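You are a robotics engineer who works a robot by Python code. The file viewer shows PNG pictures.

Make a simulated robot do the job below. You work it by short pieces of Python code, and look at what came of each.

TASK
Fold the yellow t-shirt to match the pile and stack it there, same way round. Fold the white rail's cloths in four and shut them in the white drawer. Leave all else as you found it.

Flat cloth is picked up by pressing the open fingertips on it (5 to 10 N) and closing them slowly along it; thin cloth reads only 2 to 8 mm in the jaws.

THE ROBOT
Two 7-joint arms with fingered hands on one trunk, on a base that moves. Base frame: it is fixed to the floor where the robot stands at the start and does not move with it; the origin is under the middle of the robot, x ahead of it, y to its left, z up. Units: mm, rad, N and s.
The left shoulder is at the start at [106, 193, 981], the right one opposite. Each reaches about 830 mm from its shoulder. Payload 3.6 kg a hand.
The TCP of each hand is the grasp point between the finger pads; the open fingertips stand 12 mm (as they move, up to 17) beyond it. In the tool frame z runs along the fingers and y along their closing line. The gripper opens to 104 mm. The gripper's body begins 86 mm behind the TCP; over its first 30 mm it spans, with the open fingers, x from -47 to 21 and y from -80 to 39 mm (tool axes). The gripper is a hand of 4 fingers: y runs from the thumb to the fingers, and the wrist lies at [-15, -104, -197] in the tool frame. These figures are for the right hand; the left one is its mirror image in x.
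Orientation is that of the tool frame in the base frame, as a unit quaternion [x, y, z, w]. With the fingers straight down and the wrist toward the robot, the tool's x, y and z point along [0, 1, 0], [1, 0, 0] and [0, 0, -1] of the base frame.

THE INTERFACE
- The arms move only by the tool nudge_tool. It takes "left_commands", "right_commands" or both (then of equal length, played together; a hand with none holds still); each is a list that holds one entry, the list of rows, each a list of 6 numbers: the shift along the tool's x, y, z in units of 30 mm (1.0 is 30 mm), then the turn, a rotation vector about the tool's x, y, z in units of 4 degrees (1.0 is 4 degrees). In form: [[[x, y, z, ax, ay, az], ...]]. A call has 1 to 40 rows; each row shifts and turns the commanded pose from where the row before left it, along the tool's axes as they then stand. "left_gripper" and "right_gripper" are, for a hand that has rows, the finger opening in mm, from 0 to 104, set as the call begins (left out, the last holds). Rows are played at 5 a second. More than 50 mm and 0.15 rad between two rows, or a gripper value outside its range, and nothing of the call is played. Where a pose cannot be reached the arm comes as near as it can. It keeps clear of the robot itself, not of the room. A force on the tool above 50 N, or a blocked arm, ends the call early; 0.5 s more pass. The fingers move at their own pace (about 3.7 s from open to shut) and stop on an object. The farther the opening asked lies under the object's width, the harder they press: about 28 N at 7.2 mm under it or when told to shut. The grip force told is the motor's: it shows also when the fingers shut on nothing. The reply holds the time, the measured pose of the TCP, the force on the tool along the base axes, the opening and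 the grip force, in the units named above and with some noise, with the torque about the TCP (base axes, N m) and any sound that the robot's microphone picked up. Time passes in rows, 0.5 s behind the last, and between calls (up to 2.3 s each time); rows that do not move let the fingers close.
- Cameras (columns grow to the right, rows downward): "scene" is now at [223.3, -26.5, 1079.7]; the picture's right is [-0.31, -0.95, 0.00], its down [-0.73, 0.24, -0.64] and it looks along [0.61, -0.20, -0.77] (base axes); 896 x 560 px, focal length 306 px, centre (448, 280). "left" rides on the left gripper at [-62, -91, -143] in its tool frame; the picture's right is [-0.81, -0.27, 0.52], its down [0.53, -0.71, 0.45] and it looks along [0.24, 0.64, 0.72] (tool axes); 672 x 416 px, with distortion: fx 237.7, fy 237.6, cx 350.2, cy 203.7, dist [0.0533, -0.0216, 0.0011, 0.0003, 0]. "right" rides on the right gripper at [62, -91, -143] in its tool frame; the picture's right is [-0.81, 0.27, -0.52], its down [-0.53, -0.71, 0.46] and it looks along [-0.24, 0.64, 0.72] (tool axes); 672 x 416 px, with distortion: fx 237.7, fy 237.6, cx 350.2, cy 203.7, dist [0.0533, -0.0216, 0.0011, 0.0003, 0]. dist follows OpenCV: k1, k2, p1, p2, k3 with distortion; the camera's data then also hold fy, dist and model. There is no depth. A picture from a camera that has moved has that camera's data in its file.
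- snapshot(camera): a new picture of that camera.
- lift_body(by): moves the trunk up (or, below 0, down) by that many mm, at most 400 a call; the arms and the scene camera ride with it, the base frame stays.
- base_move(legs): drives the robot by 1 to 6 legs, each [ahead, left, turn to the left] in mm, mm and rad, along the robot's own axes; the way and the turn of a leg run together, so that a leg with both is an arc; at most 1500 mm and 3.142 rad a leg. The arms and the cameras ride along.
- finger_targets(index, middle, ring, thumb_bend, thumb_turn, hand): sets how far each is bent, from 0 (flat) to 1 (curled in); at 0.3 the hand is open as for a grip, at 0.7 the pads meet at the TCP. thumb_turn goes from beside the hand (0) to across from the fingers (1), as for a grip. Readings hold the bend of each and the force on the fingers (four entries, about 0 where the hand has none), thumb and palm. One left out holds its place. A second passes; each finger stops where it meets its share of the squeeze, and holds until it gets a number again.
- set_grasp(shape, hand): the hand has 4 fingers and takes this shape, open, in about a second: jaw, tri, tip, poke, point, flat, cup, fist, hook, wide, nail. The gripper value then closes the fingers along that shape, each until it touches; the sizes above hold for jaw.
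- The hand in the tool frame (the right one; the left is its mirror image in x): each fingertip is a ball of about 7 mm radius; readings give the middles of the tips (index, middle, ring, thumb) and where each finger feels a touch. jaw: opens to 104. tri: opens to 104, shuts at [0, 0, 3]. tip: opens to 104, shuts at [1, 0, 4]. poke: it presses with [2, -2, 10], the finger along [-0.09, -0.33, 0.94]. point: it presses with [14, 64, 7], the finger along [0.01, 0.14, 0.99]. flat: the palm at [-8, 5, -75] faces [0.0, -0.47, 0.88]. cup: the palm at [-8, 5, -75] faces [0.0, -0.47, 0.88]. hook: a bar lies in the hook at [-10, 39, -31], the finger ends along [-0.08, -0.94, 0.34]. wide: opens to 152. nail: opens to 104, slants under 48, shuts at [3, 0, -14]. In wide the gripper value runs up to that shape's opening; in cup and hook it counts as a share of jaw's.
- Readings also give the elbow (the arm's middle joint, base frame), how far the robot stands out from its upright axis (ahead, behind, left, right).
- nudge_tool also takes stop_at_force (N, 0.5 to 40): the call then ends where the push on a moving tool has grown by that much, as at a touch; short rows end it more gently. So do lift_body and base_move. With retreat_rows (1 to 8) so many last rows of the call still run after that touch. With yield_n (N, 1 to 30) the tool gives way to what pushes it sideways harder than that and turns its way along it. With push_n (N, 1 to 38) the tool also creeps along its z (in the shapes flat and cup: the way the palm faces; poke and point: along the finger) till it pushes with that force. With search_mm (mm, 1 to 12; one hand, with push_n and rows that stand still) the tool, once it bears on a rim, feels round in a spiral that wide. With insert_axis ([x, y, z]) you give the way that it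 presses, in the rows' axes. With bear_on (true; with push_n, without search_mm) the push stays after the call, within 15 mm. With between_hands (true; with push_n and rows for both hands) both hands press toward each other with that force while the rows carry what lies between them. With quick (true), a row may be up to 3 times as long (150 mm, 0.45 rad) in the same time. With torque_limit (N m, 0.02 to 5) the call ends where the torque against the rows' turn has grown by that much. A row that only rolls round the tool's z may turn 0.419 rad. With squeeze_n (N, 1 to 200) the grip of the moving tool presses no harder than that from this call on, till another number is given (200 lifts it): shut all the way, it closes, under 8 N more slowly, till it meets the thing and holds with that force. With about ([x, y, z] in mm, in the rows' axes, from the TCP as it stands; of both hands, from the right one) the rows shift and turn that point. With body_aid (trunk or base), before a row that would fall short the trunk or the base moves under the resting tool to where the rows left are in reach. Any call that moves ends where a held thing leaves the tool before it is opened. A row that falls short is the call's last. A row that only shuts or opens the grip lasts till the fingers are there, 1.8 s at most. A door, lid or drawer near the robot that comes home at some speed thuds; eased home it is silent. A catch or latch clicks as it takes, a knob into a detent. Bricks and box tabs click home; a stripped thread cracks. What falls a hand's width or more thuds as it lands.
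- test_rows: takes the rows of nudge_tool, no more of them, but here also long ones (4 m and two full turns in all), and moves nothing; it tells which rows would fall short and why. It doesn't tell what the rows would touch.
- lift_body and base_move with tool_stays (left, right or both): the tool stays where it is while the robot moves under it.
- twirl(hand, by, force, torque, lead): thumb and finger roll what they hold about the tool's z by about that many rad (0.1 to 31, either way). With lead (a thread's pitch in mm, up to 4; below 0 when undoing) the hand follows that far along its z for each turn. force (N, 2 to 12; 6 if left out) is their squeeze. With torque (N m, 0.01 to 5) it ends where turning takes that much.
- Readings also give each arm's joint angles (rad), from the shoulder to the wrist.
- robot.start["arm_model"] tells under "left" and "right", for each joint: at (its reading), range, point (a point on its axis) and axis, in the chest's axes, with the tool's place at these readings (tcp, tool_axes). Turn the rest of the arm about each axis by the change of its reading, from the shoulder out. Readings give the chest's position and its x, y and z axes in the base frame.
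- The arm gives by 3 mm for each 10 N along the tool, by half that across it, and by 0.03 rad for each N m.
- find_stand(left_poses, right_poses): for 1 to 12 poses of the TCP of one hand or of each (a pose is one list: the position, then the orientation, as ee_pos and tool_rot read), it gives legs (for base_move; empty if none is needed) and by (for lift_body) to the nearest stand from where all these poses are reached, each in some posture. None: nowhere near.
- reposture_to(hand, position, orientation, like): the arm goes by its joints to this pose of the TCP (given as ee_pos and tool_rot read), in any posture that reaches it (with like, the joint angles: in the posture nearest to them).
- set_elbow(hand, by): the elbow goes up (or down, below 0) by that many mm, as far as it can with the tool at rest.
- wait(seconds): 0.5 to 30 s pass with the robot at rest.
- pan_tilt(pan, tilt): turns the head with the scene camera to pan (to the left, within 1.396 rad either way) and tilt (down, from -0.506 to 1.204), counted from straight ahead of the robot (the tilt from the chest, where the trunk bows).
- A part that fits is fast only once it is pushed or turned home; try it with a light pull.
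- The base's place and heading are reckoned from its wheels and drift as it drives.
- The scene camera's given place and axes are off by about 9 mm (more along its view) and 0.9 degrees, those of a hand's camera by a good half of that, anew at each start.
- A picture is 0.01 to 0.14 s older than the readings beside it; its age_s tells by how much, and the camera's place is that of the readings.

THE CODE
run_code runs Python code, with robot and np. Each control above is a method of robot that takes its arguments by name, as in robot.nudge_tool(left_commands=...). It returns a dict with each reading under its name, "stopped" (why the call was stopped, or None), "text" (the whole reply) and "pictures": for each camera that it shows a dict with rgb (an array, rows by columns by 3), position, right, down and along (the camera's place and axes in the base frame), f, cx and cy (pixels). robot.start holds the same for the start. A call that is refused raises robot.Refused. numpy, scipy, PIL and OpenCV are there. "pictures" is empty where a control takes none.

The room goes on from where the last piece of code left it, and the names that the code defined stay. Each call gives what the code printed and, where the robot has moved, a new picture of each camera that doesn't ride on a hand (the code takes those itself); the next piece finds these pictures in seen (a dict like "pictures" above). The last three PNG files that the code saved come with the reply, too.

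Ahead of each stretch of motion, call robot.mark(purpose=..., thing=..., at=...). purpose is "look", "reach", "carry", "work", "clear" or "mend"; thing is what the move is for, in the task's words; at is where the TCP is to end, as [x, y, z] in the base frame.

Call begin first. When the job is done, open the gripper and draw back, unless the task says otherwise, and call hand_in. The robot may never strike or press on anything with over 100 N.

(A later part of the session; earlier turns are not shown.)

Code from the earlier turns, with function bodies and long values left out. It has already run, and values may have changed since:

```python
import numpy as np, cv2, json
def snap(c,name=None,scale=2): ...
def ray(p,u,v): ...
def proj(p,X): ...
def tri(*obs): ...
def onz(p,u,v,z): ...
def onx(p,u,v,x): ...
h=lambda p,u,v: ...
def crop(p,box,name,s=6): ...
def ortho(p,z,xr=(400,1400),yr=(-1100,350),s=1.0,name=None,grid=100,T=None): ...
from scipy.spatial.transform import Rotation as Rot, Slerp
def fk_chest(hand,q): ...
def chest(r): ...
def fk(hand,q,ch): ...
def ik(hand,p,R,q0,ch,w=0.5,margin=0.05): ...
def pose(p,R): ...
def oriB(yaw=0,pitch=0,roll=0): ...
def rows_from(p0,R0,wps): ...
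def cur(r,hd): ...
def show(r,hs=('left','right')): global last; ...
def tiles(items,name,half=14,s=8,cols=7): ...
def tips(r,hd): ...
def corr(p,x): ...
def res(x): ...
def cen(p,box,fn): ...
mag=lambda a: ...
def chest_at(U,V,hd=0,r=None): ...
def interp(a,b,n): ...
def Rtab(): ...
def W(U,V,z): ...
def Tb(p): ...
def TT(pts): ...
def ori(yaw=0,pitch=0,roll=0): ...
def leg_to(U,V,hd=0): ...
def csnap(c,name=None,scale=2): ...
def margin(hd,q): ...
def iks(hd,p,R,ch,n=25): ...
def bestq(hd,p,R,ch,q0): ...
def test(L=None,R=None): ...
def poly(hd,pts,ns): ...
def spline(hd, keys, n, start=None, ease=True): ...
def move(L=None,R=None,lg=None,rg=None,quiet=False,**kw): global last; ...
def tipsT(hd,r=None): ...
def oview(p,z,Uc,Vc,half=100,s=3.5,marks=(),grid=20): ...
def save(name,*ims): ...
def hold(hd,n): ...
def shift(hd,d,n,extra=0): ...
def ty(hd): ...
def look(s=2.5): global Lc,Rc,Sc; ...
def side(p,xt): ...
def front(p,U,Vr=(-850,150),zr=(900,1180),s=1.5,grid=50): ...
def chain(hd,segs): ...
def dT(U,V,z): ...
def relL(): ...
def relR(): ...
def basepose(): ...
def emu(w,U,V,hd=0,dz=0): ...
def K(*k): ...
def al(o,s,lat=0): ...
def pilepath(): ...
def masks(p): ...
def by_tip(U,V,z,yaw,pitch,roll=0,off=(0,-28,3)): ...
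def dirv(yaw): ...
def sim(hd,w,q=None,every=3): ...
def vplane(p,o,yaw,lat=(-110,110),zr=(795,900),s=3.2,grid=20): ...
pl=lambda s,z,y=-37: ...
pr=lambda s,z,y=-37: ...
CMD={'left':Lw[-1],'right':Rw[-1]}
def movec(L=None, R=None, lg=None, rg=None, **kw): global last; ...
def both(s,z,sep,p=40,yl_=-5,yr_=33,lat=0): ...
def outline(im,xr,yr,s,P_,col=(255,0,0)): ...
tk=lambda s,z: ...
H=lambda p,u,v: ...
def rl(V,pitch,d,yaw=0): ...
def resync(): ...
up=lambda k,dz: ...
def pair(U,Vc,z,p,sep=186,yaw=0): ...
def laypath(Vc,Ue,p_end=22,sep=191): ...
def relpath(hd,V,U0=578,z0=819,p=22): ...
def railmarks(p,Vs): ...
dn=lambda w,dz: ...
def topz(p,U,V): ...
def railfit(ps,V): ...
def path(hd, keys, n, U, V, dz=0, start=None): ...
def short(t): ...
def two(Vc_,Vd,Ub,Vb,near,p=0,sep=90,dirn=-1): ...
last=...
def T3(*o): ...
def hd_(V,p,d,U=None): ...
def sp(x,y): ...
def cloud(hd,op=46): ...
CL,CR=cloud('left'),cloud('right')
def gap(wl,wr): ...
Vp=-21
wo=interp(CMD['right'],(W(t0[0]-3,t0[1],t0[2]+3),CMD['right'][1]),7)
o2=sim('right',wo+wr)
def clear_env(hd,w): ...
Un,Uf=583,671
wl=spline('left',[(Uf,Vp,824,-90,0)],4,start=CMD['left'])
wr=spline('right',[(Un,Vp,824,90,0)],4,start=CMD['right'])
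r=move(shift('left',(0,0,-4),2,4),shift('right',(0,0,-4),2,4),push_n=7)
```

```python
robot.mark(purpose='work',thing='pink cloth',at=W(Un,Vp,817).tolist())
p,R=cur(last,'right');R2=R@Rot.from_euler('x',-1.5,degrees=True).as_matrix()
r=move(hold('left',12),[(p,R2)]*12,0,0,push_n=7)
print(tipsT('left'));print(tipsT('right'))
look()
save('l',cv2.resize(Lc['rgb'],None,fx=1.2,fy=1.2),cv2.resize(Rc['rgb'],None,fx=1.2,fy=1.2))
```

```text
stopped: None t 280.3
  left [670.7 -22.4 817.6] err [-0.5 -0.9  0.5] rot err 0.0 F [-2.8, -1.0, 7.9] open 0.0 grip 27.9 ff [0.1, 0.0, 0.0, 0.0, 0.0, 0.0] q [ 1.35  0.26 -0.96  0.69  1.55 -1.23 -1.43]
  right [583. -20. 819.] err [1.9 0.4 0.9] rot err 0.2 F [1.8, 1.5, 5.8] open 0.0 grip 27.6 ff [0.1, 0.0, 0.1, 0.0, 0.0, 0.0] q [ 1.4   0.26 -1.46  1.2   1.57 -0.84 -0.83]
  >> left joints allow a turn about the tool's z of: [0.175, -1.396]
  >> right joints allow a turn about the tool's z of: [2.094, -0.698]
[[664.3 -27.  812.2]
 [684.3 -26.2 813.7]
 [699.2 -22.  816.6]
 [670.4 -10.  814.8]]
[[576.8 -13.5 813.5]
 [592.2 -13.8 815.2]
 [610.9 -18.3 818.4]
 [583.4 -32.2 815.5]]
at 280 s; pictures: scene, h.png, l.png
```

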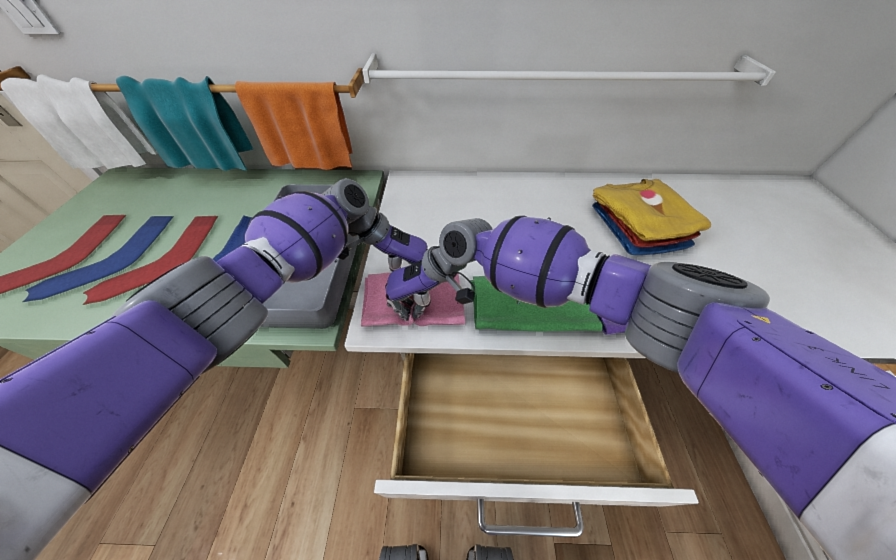

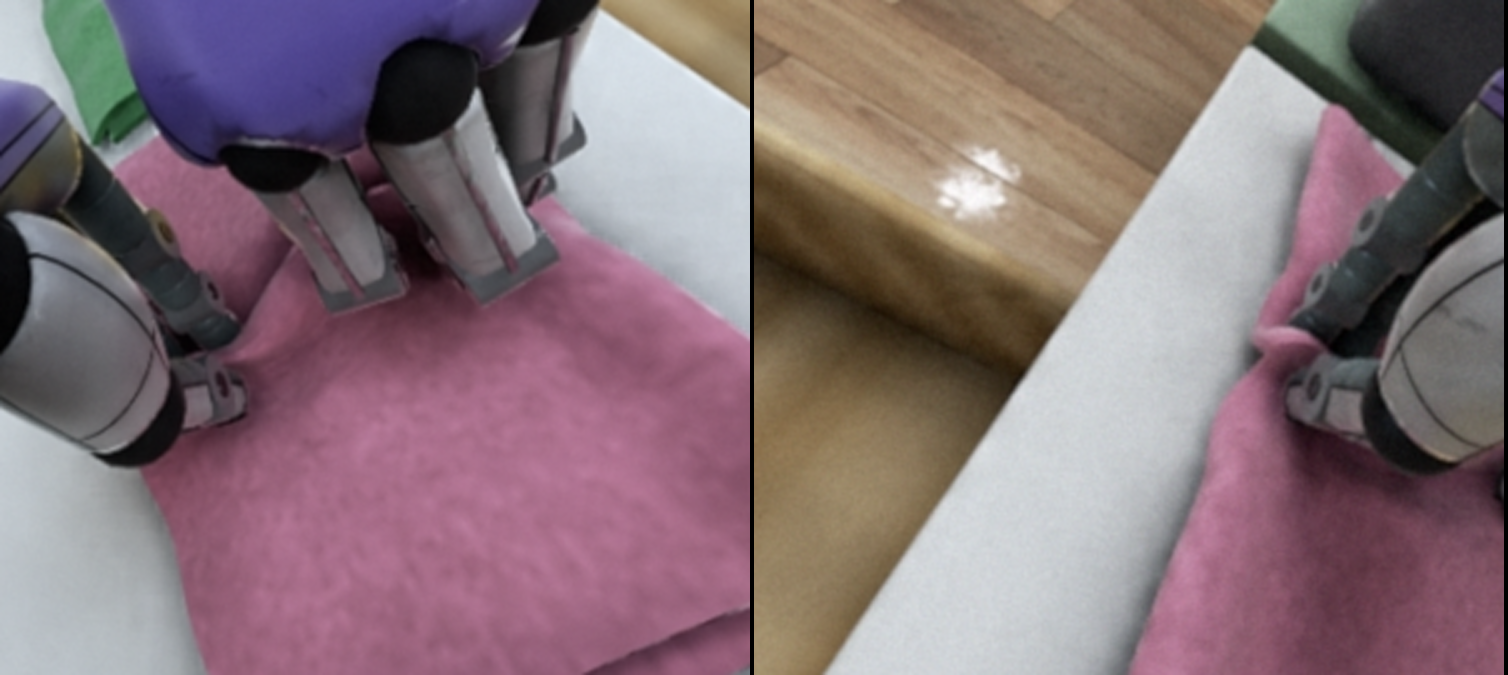

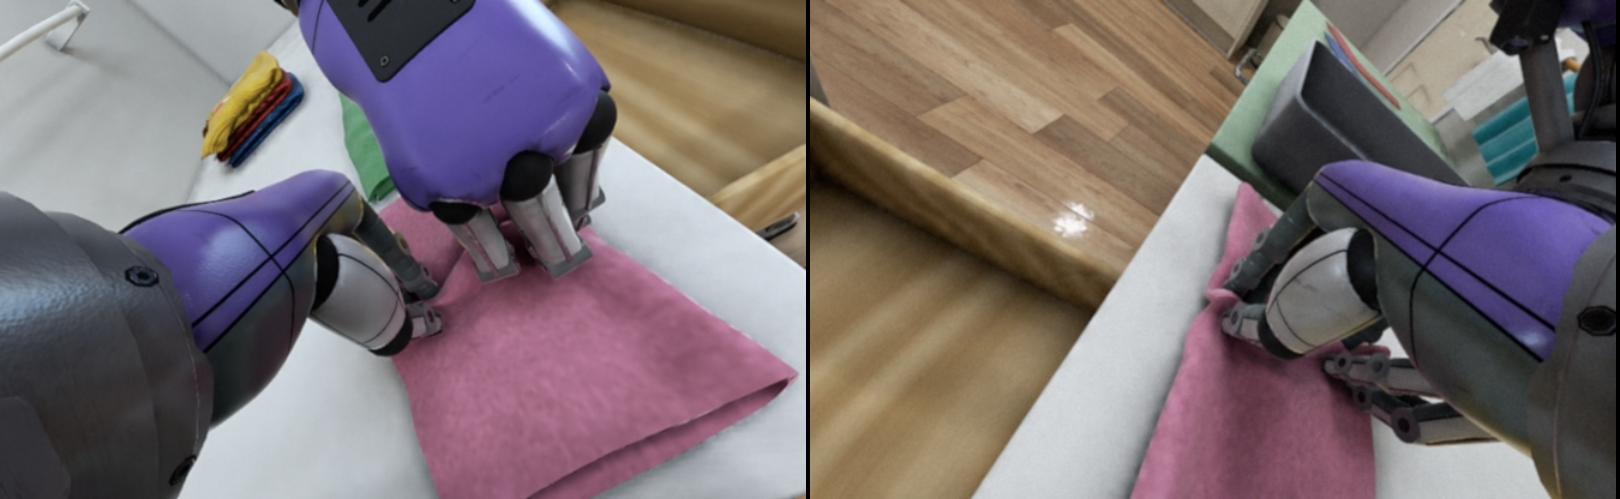

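```python
save('p',ortho(Lc,803,xr=(520,740),yr=(-200,140),s=2.2,T=TT,grid=20),ortho(Sc,803,xr=(520,740),yr=(-200,140),s=2.2,T=TT,grid=20))
save('g',cv2.resize(Sc['rgb'][250:345,340:490],None,fx=7,fy=7,interpolation=cv2.INTER_CUBIC))
```

```text
at 280 s; pictures: p.png, g.png
```

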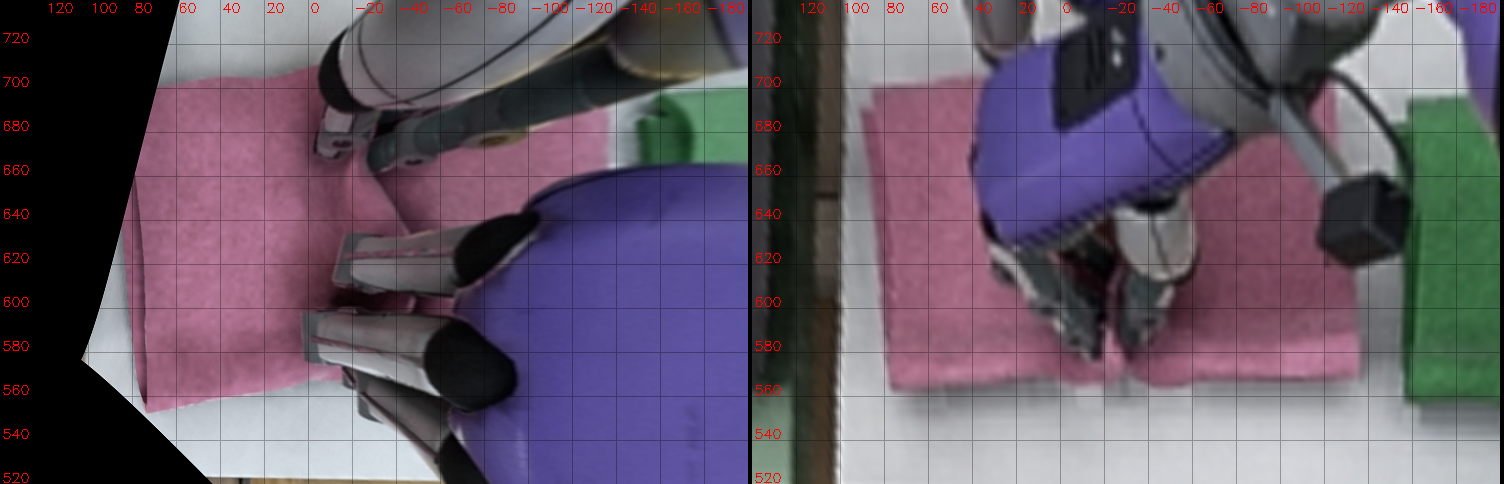

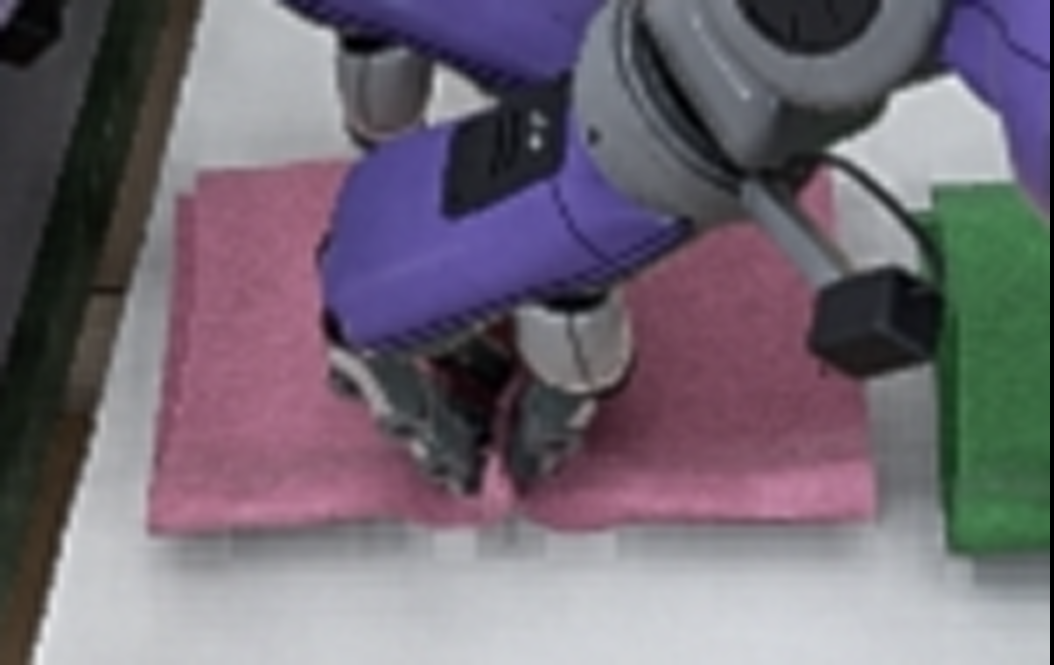

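```python
resync()
def duo(near,Un,V,z,sep=88,dV=0,p=0):
    # returns (left key, right key)
    if near=='right': return (Un+sep,V+dV,z,-90,p),(Un,V,z,90,p)
    return (Un,V,z,-90,p),(Un+sep,V+dV,z,90,p)
ks=[duo('right',583,-21,870,dV=-1),duo('right',578,-21,920,dV=-1),duo('right',555,-22,940,dV=-1)]
wl=spline('left',[k[0] for k in ks],15,start=CMD['left']);wr=spline('right',[k[1] for k in ks],15,start=CMD['right'])
r=movec(wl,wr,0,0)
look()
save('l',cv2.resize(Lc['rgb'],None,fx=1.2,fy=1.2),cv2.resize(Rc['rgb'],None,fx=1.2,fy=1.2))
save('g',cv2.resize(Sc['rgb'][200:360,330:500],None,fx=5,fy=5,interpolation=cv2.INTER_CUBIC))
```

```text
stopped: None t 283.8
  left [642.5 -22.9 936.8] err [-0.5  0.1 -3.2] F [-1.7, -0.6, -0.2] open 0.0 grip 27.6 q [ 1.39  0.48 -0.96  1.26  1.54 -1.36 -1.01]
  right [554.8 -22.1 935.4] err [-0.2 -0.1 -4.6] F [1.4, 0.9, -0.3] open 0.0 grip 28.0 q [ 1.58  0.38 -1.43  1.56  1.54 -0.99 -0.5 ]
at 284 s; pictures: scene, h.png, l.png, g.png
```

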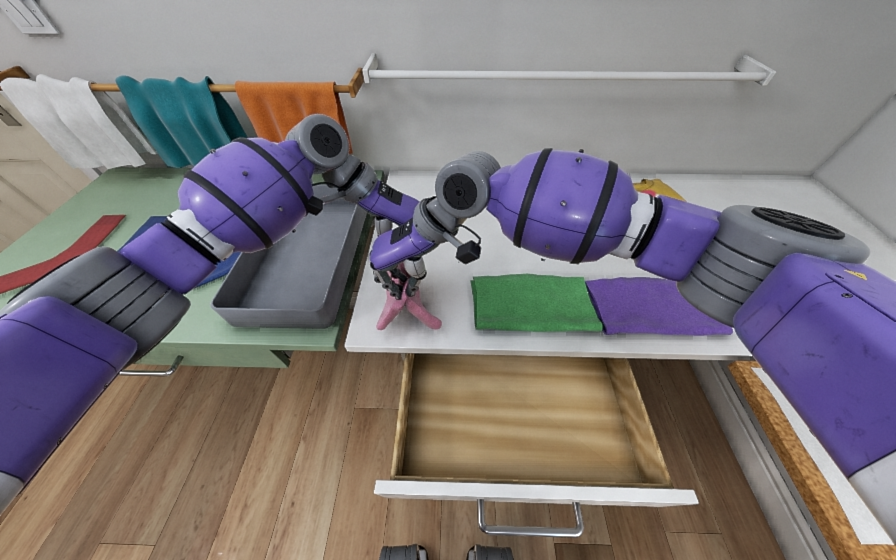

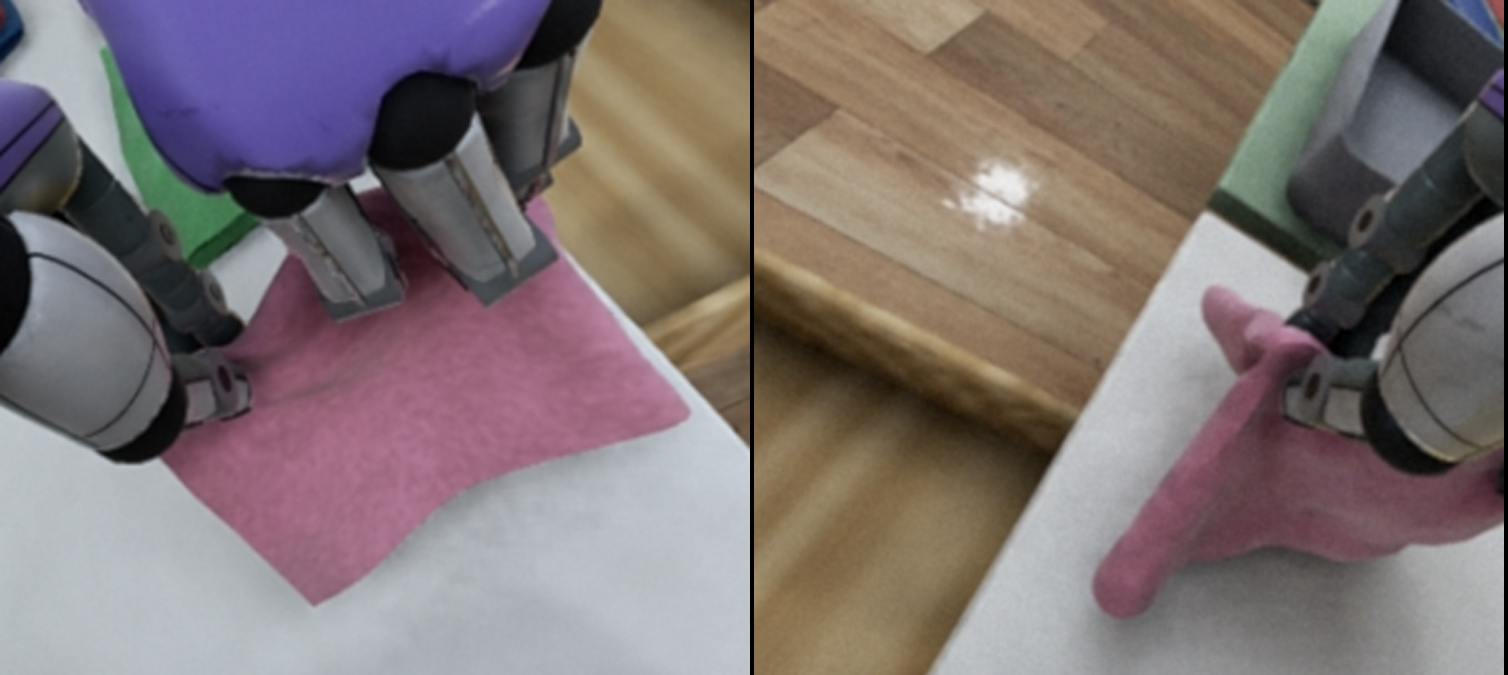

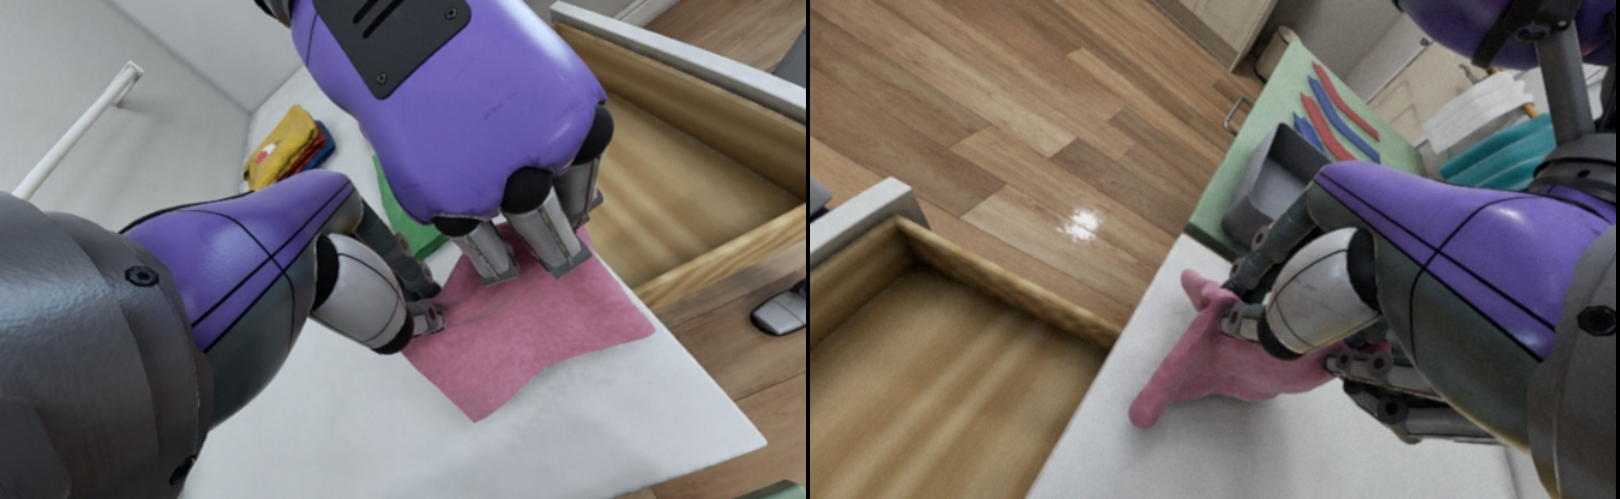

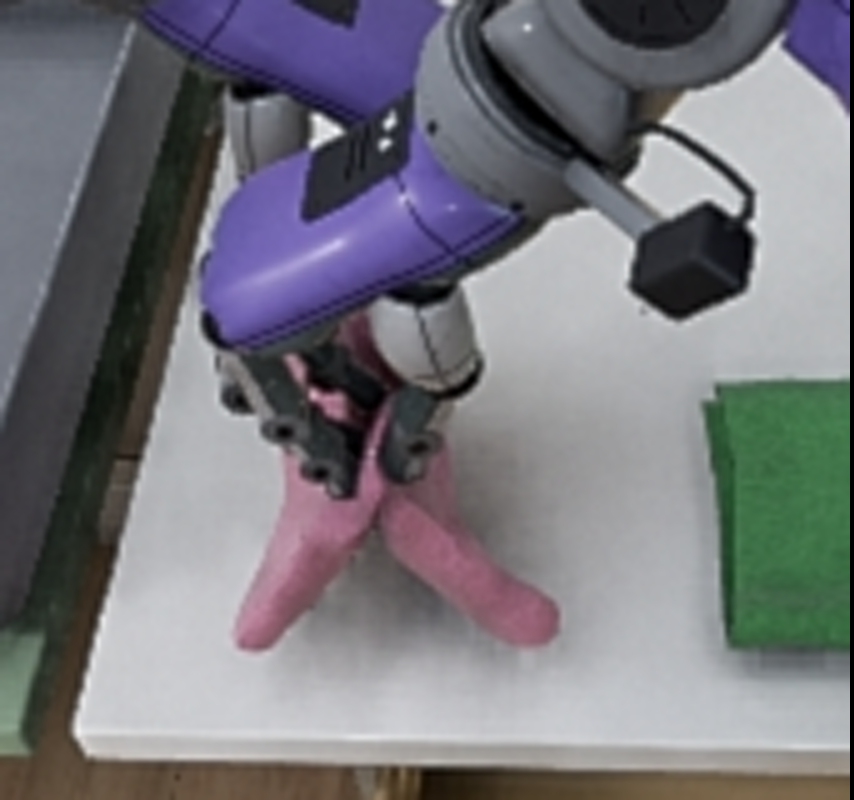

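```python
resync()
def duos(near,keys,n,st=None,ease=True,**kw):
    ks=[duo(near,*k,**kw) for k in keys]
    return (spline('left',[k[0] for k in ks],n,start=st[0] if st else CMD['left'],ease=ease),spline('right',[k[1] for k in ks],n,start=st[1] if st else CMD['right'],ease=ease))
a=duos('right',[(470,12,936),(388,52,925),(365,70,868),(362,68,815)],17,dV=-1)
b=duos('right',[(362,35,792),(362,-12,781),(361,-52,768),(360,-95,730),(359,-140,712),(356,-276,708)],23,st=(a[0][-1],a[1][-1]),dV=-1)
print(short(test(a[0]+b[0],a[1]+b[1])))
Tm=np.array([Tb(np.array(e))-Tb(np.zeros(3)) for e in ([1000,0,0],[0,1000,0],[0,0,1000])]).T/1000;T0=Tb(np.zeros(3))
BOX=dict(panel=((282,-495,665),(311,8,768)),table=((511,-1200,770),(1130,102,799)),wl=((300,-18,670),(700,-6,751)),wr=((300,-471,670),(700,-458,751)),floor=((300,-471,660),(700,-6,680)))
def clr(hd,w,op=0):
    C=cloud(hd,op);m={k:1e9 for k in BOX}
    for p,R in w:
        P=(C@R.T+p)@Tm.T+T0
        for k,(lo,hi) in BOX.items(): m[k]=min(m[k],np.linalg.norm(np.maximum(0,np.maximum(np.array(lo)-P,P-np.array(hi))),axis=1).min())
    return {k:round(v) for k,v in m.items()}
print(clr('left',a[0]+b[0]),clr('right',a[1]+b[1]))
o=sim('left',a[0]+b[0]);o2=sim('right',a[1]+b[1])
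for x,y in zip(o[::5],o2[::5]): print(x[0].round(),x[3].round(2),y[0].round(),y[3].round(2))
print(T3((Rc,(915-810)/1.2,265/1.2),(Sc,403,476)))
```

```text
every row is in reach
{'panel': 81, 'table': 14, 'wl': 9, 'wr': 148, 'floor': 17} {'panel': 21, 'table': 102, 'wl': 13, 'wr': 93, 'floor': 17}
left min z elbow/forearm/wrist [974, 935, 905] max err 0.0 end q [ 0.89  0.01 -1.22  1.19  0.89 -0.86 -0.66] end elbow [315.   67.9 977.5]
right min z elbow/forearm/wrist [1045, 1005, 905] max err 0.0 end q [ 1.38  1.02 -2.14  1.83  1.78 -0.22 -1.24] end elbow [ 296.9 -545.2 1131.4]
[ 398.  226. 1106.] [ 1.37  0.51 -0.95  1.32  1.54 -1.36 -0.99] [ 432. -381. 1141.] [ 1.58  0.38 -1.44  1.6   1.51 -0.98 -0.45]
[ 342.  292. 1097.] [ 1.22  0.76 -0.91  1.72  1.57 -1.3  -0.85] [ 430. -376. 1132.] [ 1.55  0.36 -1.5   1.87  1.28 -0.97 -0.1 ]
[ 263.  355. 1114.] [ 0.98  1.06 -0.87  2.04  1.6  -1.14 -0.86] [ 423. -332. 1096.] [ 1.45  0.22 -1.58  2.01  0.95 -1.03  0.23]
[ 246.  349. 1089.] [ 0.83  1.03 -0.94  1.92  1.53 -0.99 -1.02] [ 397. -322. 1053.] [ 1.29  0.19 -1.7   1.85  0.79 -0.89  0.19]
[ 258.  322. 1058.] [ 0.82  0.9  -1.    1.85  1.4  -0.96 -0.97] [ 383. -358. 1045.] [ 1.25  0.3  -1.74  1.86  0.75 -0.8   0.14]
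[ 282.  267. 1018.] [ 0.85  0.67 -1.08  1.78  1.19 -0.96 -0.79] [ 361. -433. 1059.] [ 1.25  0.56 -1.81  1.96  0.75 -0.66  0.03]
[296. 188. 982.] [ 0.84  0.39 -1.16  1.52  1.04 -0.88 -0.77] [ 338. -479. 1076.] [ 1.26  0.73 -1.96  1.87  0.84 -0.39 -0.17]
[310. 113. 974.] [ 0.87  0.15 -1.2   1.33  0.92 -0.88 -0.68] [ 341. -513. 1130.] [ 1.5   0.85 -2.31  1.86  1.06 -0.11 -0.37]
(array([315.3, -22. , 685.6]), [2.2, 2.2])
at 287 s; pictures: scene
```

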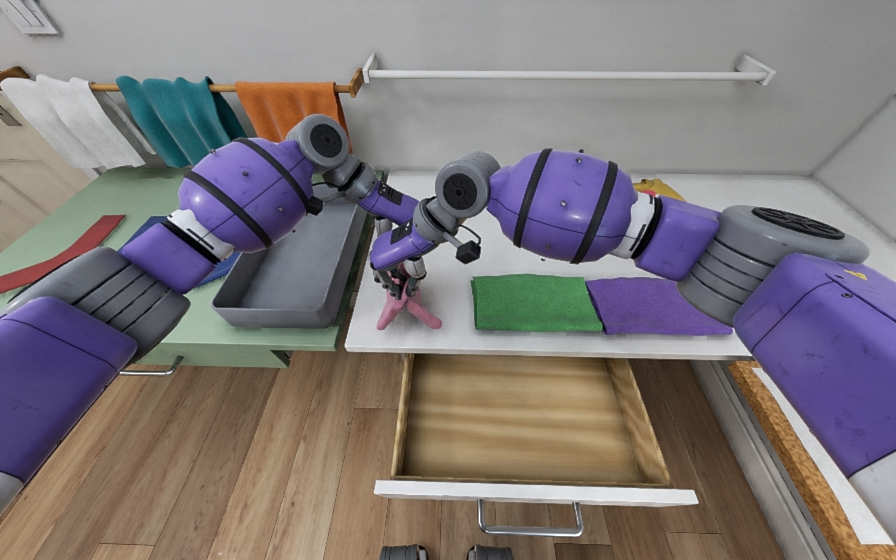

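```python
robot.mark(purpose='carry',thing='pink cloth',at=W(356,-276,708).tolist())
R1,L1=Rc,Lc
r=movec(a[0],a[1],0,0)
look()
save('l',cv2.resize(Lc['rgb'],None,fx=1.2,fy=1.2),cv2.resize(Rc['rgb'],None,fx=1.2,fy=1.2))
save('g',cv2.resize(Sc['rgb'][340:540,290:500],None,fx=4,fy=4,interpolation=cv2.INTER_CUBIC))
```

```text
stopped: None t 290.9
  left [449.1  66.5 814.8] err [-0.9 -0.5 -0.2] F [-0.9, -0.2, 0.2] open 0.0 grip 28.1 q [ 0.8   1.01 -0.93  1.89  1.51 -0.99 -1.04]
  right [361.8  67.8 814.7] err [-0.2 -0.2 -0.3] F [0.3, 0.3, -0.5] open 0.0 grip 27.0 q [ 1.29  0.19 -1.72  1.83  0.78 -0.86  0.18]
at 291 s; pictures: scene, h.png, l.png, g.png
```

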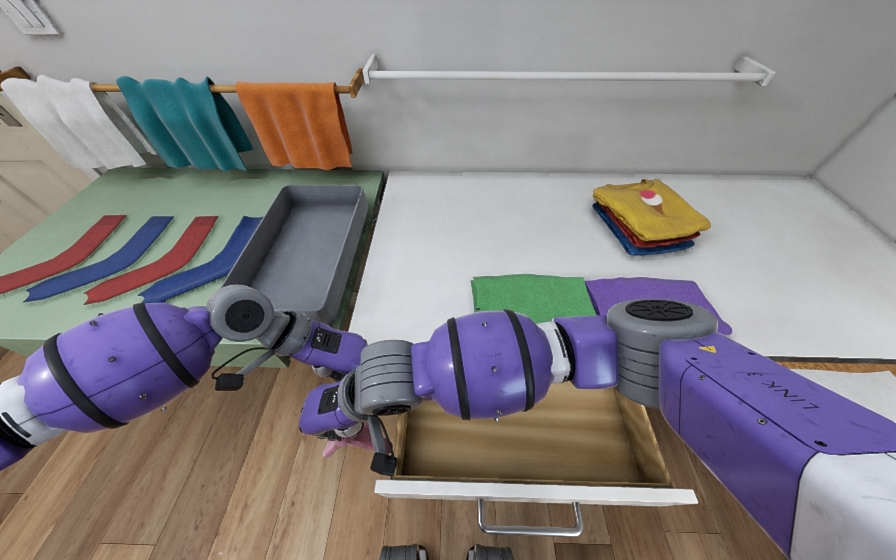

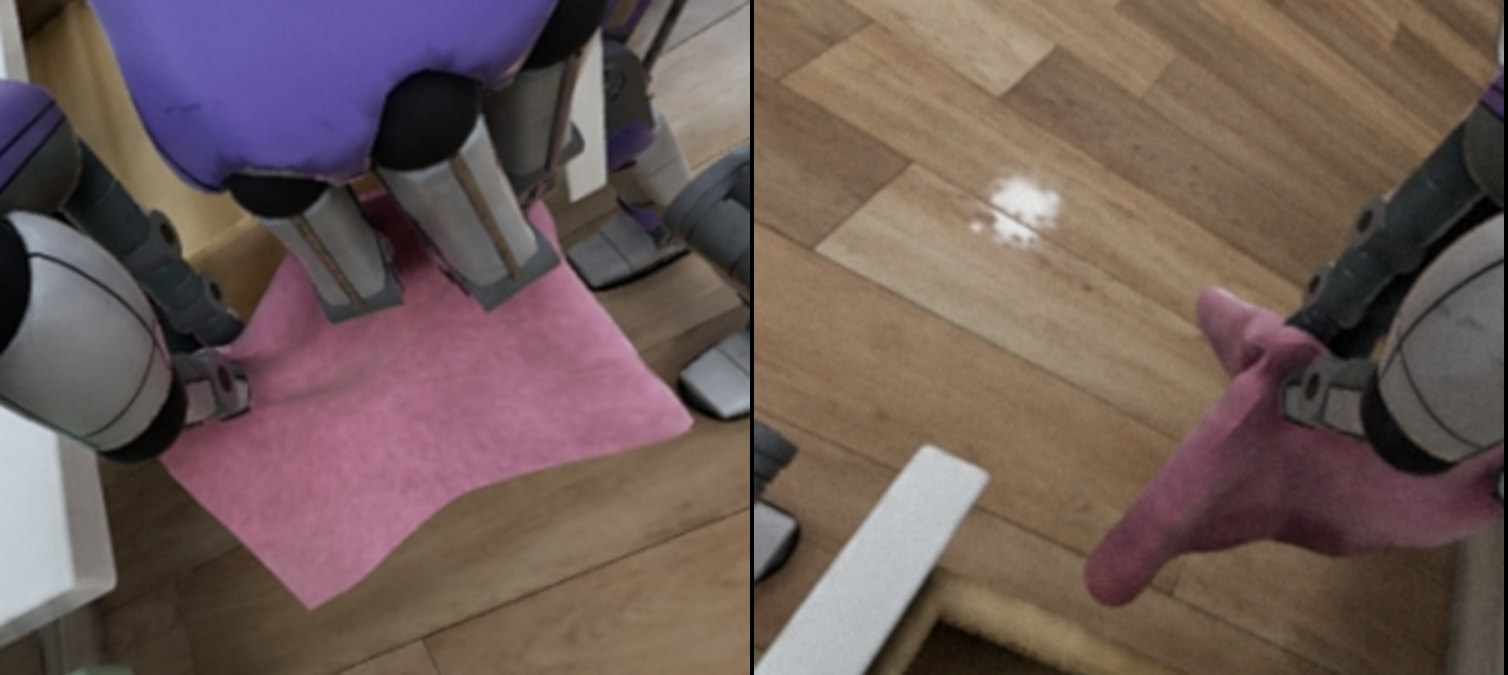

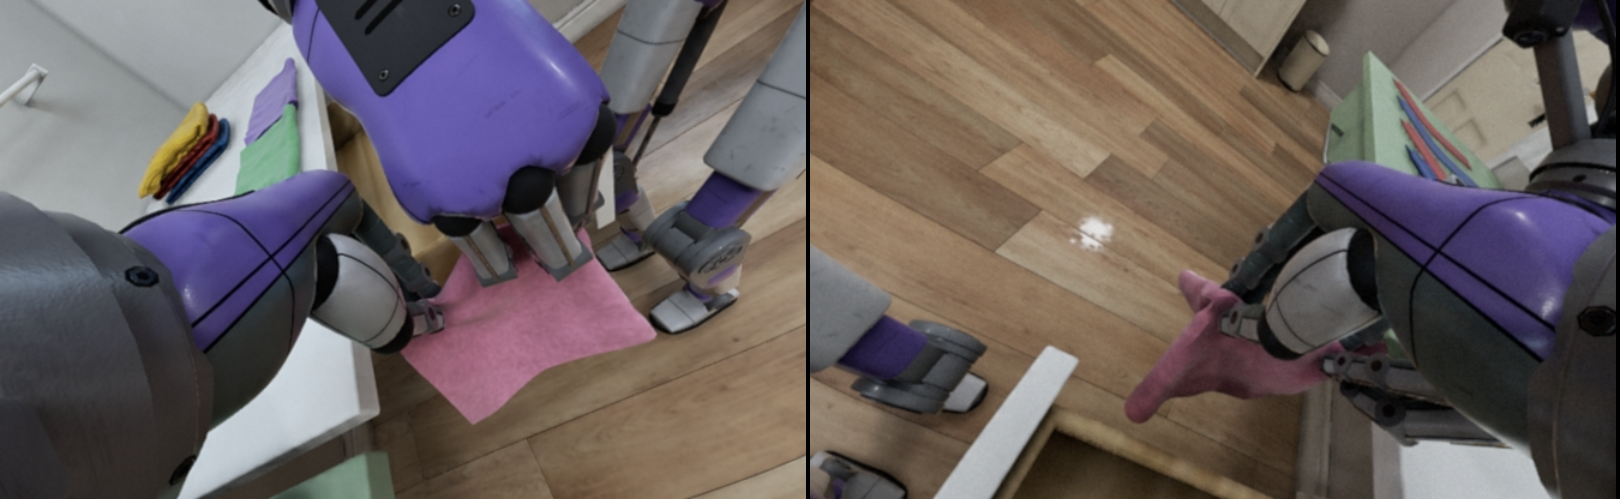

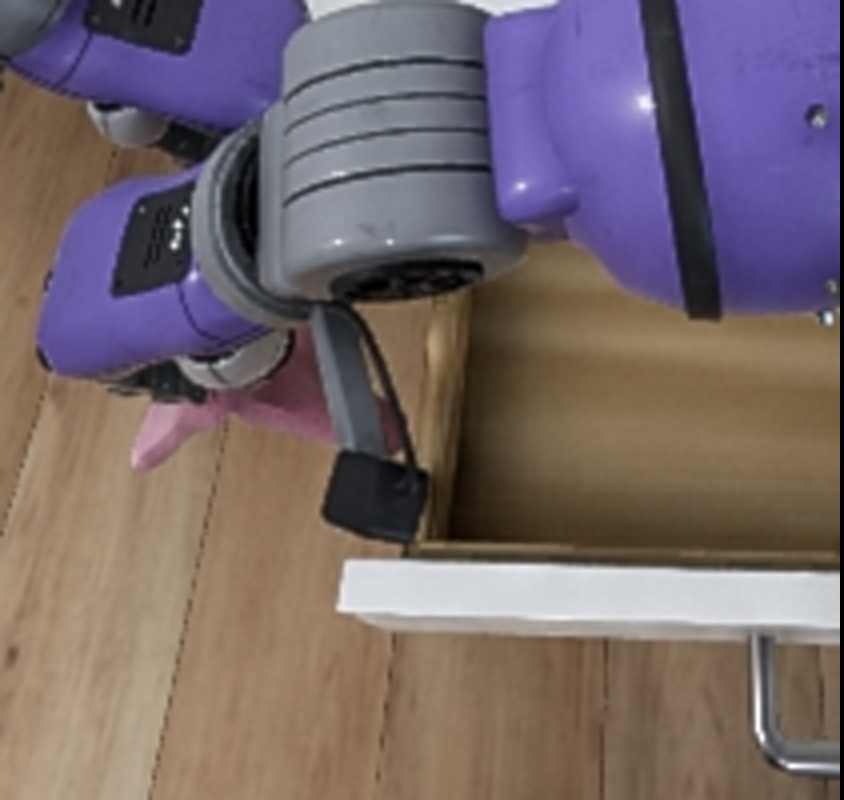

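```python
print(T3((Rc,273,342),(Sc,388,446)))
b=duos('right',[(362,40,792),(362,-10,782),(361,-52,770),(360,-95,733),(359,-140,714),(358,-175,712)],20,dV=-1)
r=movec(b[0],b[1],0,0)
look()
save('l',cv2.resize(Lc['rgb'],None,fx=1.2,fy=1.2),cv2.resize(Rc['rgb'],None,fx=1.2,fy=1.2))
save('g',cv2.resize(Sc['rgb'][340:540,370:600],None,fx=4,fy=4,interpolation=cv2.INTER_CUBIC))
```

```text
(array([360.2,   9.7, 707.5]), [0.7, 0.7])
stopped: None t 296.3
  left [ 444.8 -176.3  712.8] err [-1.2 -0.3  0.8] F [-1.4, -0.4, 0.2] open 0.0 grip 28.4 q [ 0.84  0.3  -1.16  1.47  0.98 -0.9  -0.73]
  right [ 357.8 -175.5  712.5] err [-0.2 -0.5  0.5] F [1.2, 1.0, -0.3] open 0.0 grip 27.6 q [ 1.33  0.79 -2.07  1.88  0.9  -0.3  -0.23]
at 296 s; pictures: scene, h.png, l.png, g.png
```

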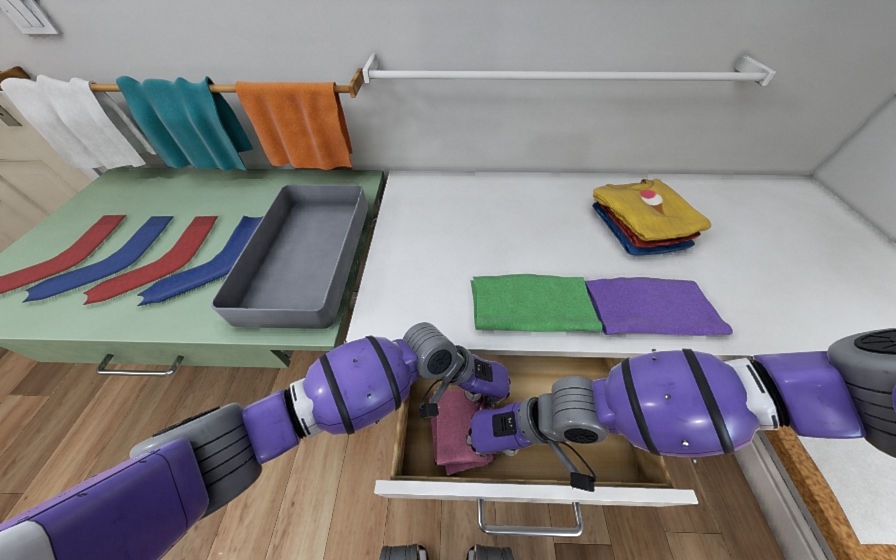

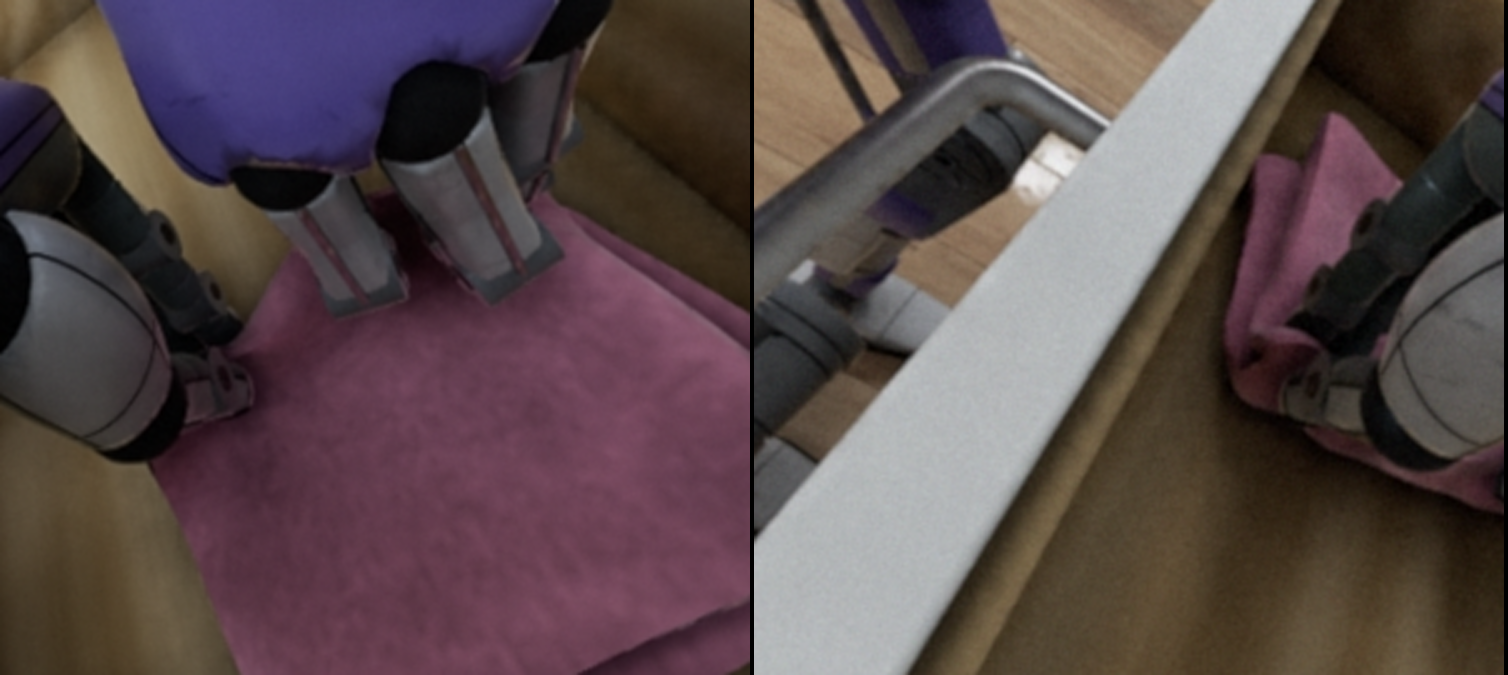

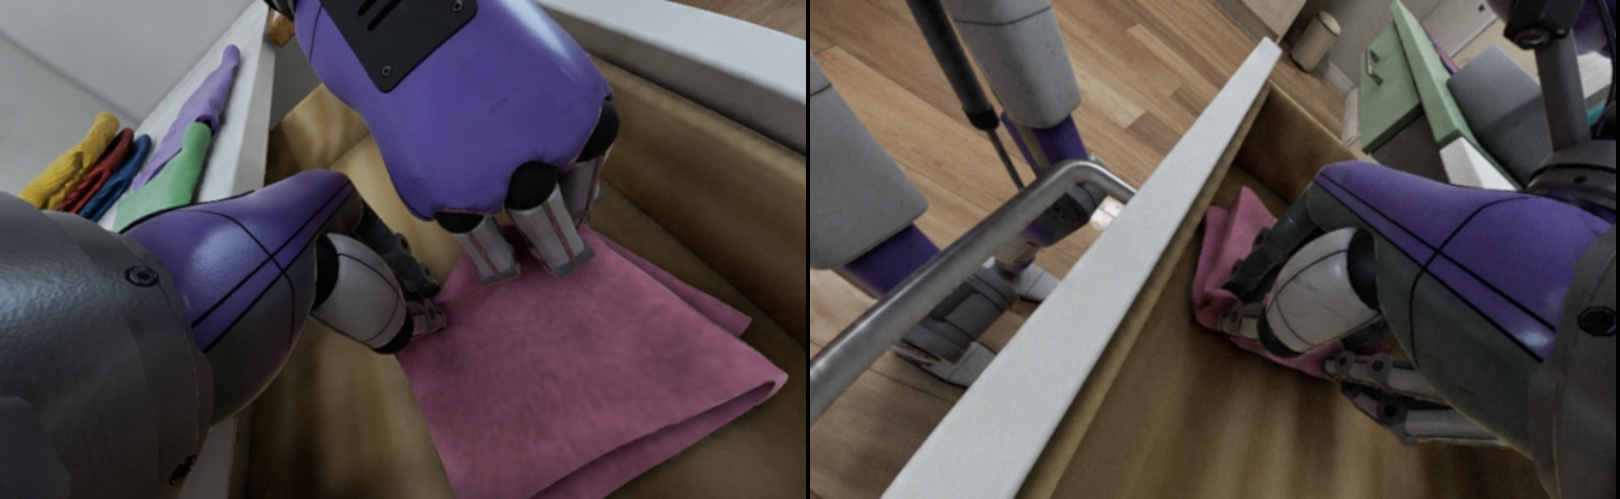

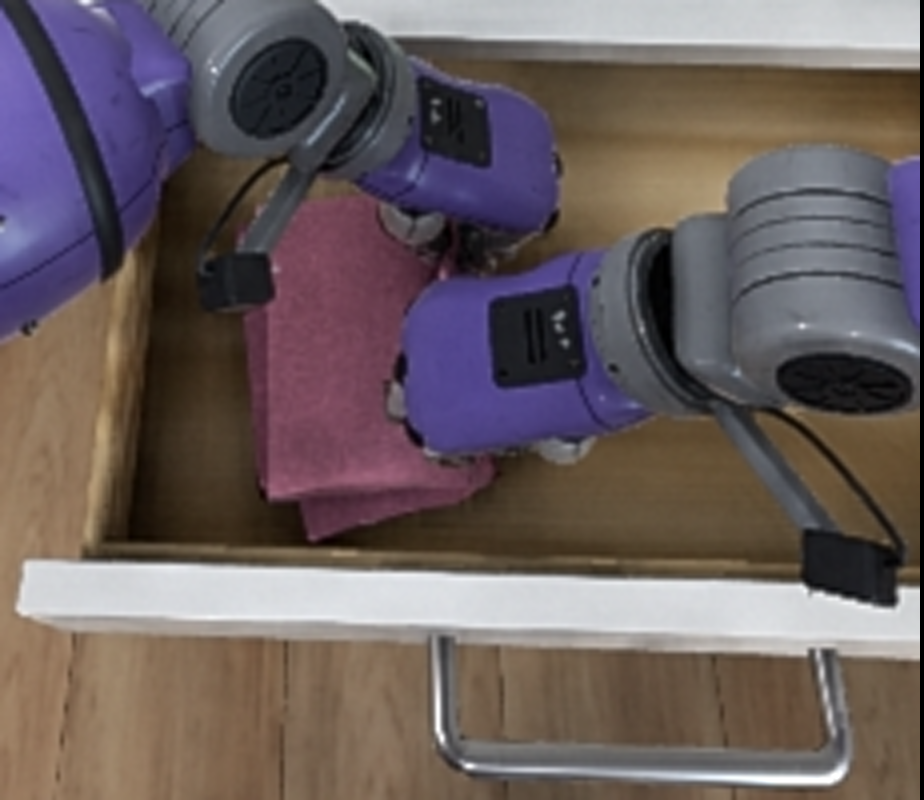

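```python
def bright(im,g=0.6): return (255*(im/255.)**g).astype(np.uint8)
save('p',bright(ortho(Lc,695,xr=(290,530),yr=(-240,0),s=3,T=TT,grid=20)),bright(ortho(Sc,695,xr=(290,530),yr=(-240,0),s=3,T=TT,grid=20)))
gp=lambda x,y:(370+(x+.5)/4-.5,340+(y+.5)/4-.5)
print('bottom near corner',T3((Sc,*gp(309,540)),(Lc,752/1.2,320/1.2),(Rc,130+(1256-754)/2.5,110+157/2.5)))
print('top near corner',T3((Sc,*gp(269,498)),(Lc,787/1.2,377/1.2),(Rc,130+(1332-754)/2.5,110+113/2.5)))
print('floor corner',T3((Sc,403,476),(Rc,130+(1305-754)/2.5,110+65/2.5)))
```

```text
bottom near corner (array([ 318.8, -100.3,  686.1]), [0.9, 0.6, 0.5])
top near corner (array([333.2, -81.1, 709.7]), [2.1, 1.5, 0.8])
floor corner (array([318.8, -18.8, 676.7]), [2.4, 2.4])
at 296 s; pictures: p.png
```

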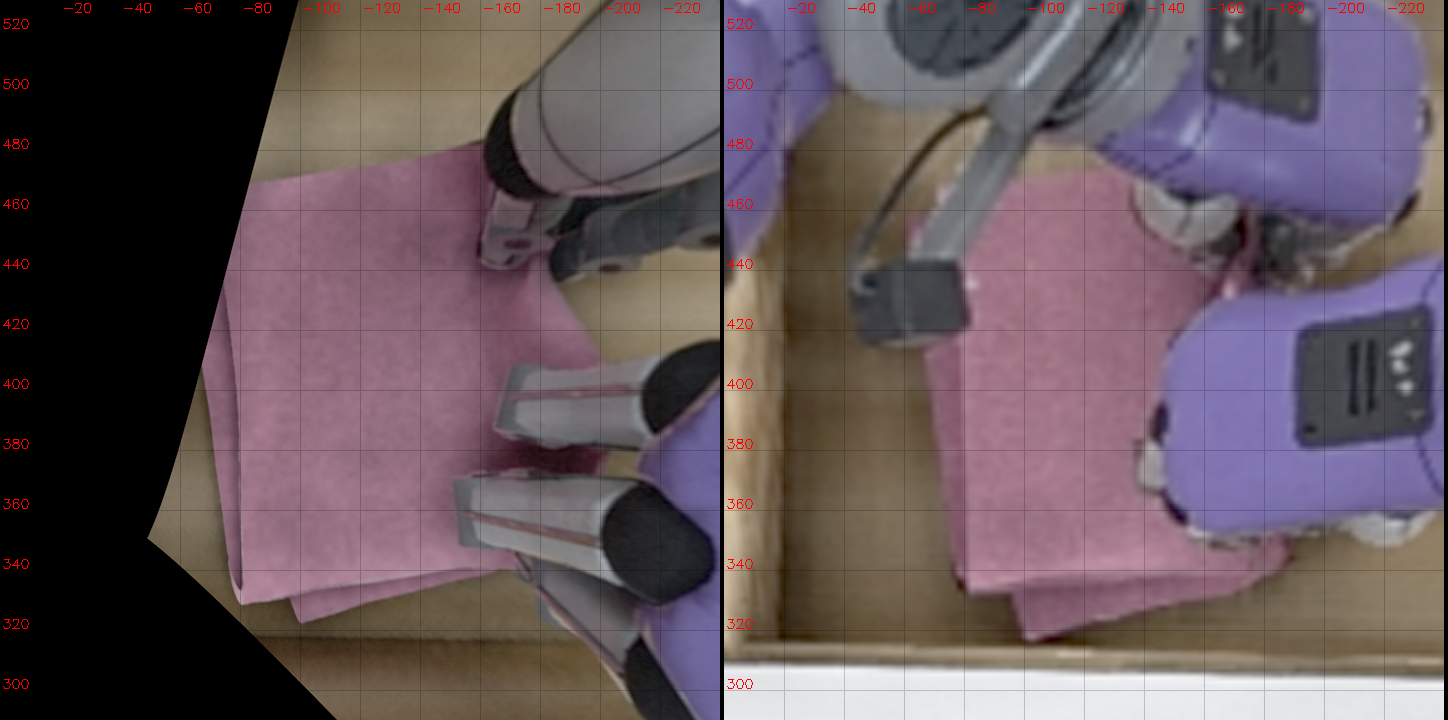

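```python
def duo(near,Un,V,z,tilt=0,sep=88,dV=0):
    # tilt>0: both hands lean toward the right (-V)
    if near=='right': return (Un+sep,V+dV,z,-90,-tilt),(Un,V,z,90,tilt)
    return (Un,V,z,-90,-tilt),(Un+sep,V+dV,z,90,tilt)
b=duos('right',[(359,-200,706,14),(360,-225,702,22),(360,-268,701,22)],16,ease=False,dV=-1)
print(short(test(*b)));print(clr('left',b[0]),clr('right',b[1]))
o=sim('left',b[0]);o2=sim('right',b[1])
c1,c2=clr('left',b[0]),clr('right',b[1])
if min(c1.values())>=4 and min(c2.values())>=4:
    r=movec(b[0],b[1],0,0,stop_at_force=6)
look()
save('l',bright(cv2.resize(Lc['rgb'],None,fx=1.2,fy=1.2),.75),bright(cv2.resize(Rc['rgb'],None,fx=1.2,fy=1.2),.75))
save('p',bright(ortho(Lc,695,xr=(290,530),yr=(-340,-100),s=3,T=TT,grid=20)),bright(ortho(Sc,695,xr=(290,530),yr=(-340,-100),s=3,T=TT,grid=20)))
```

```text
every row is in reach
{'panel': 87, 'table': 11, 'wl': 90, 'wr': 118, 'floor': 5} {'panel': 4, 'table': 89, 'wl': 132, 'wr': 32, 'floor': 5}
left min z elbow/forearm/wrist [976, 939, 912] max err 0.0 end q [ 0.99 -0.22 -1.31  0.93  0.69 -1.13 -0.48] end elbow [ 331.6   -2.1 1006.6]
right min z elbow/forearm/wrist [1101, 1026, 845] max err 0.0 end q [ 1.49  0.81 -2.57  1.49  0.61  0.71  0.08] end elbow [ 342.6 -507.8 1124. ]
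stopped: None t 300.9
  left [ 446.5 -269.5  702.6] err [-1.5 -0.5  1.6] F [-2.4, -0.5, -0.1] open 0.0 grip 27.9 q [ 1.1  -0.2  -1.5   0.95  0.87 -1.05 -0.38]
  right [ 359.8 -268.5  702.2] err [-0.2 -0.5  1.2] F [1.7, 2.0, 1.4] open 0.0 grip 28.0 q [ 1.48  0.84 -2.52  1.5   0.55  0.69  0.12]
at 301 s; pictures: scene, h.png, l.png, p.png
```

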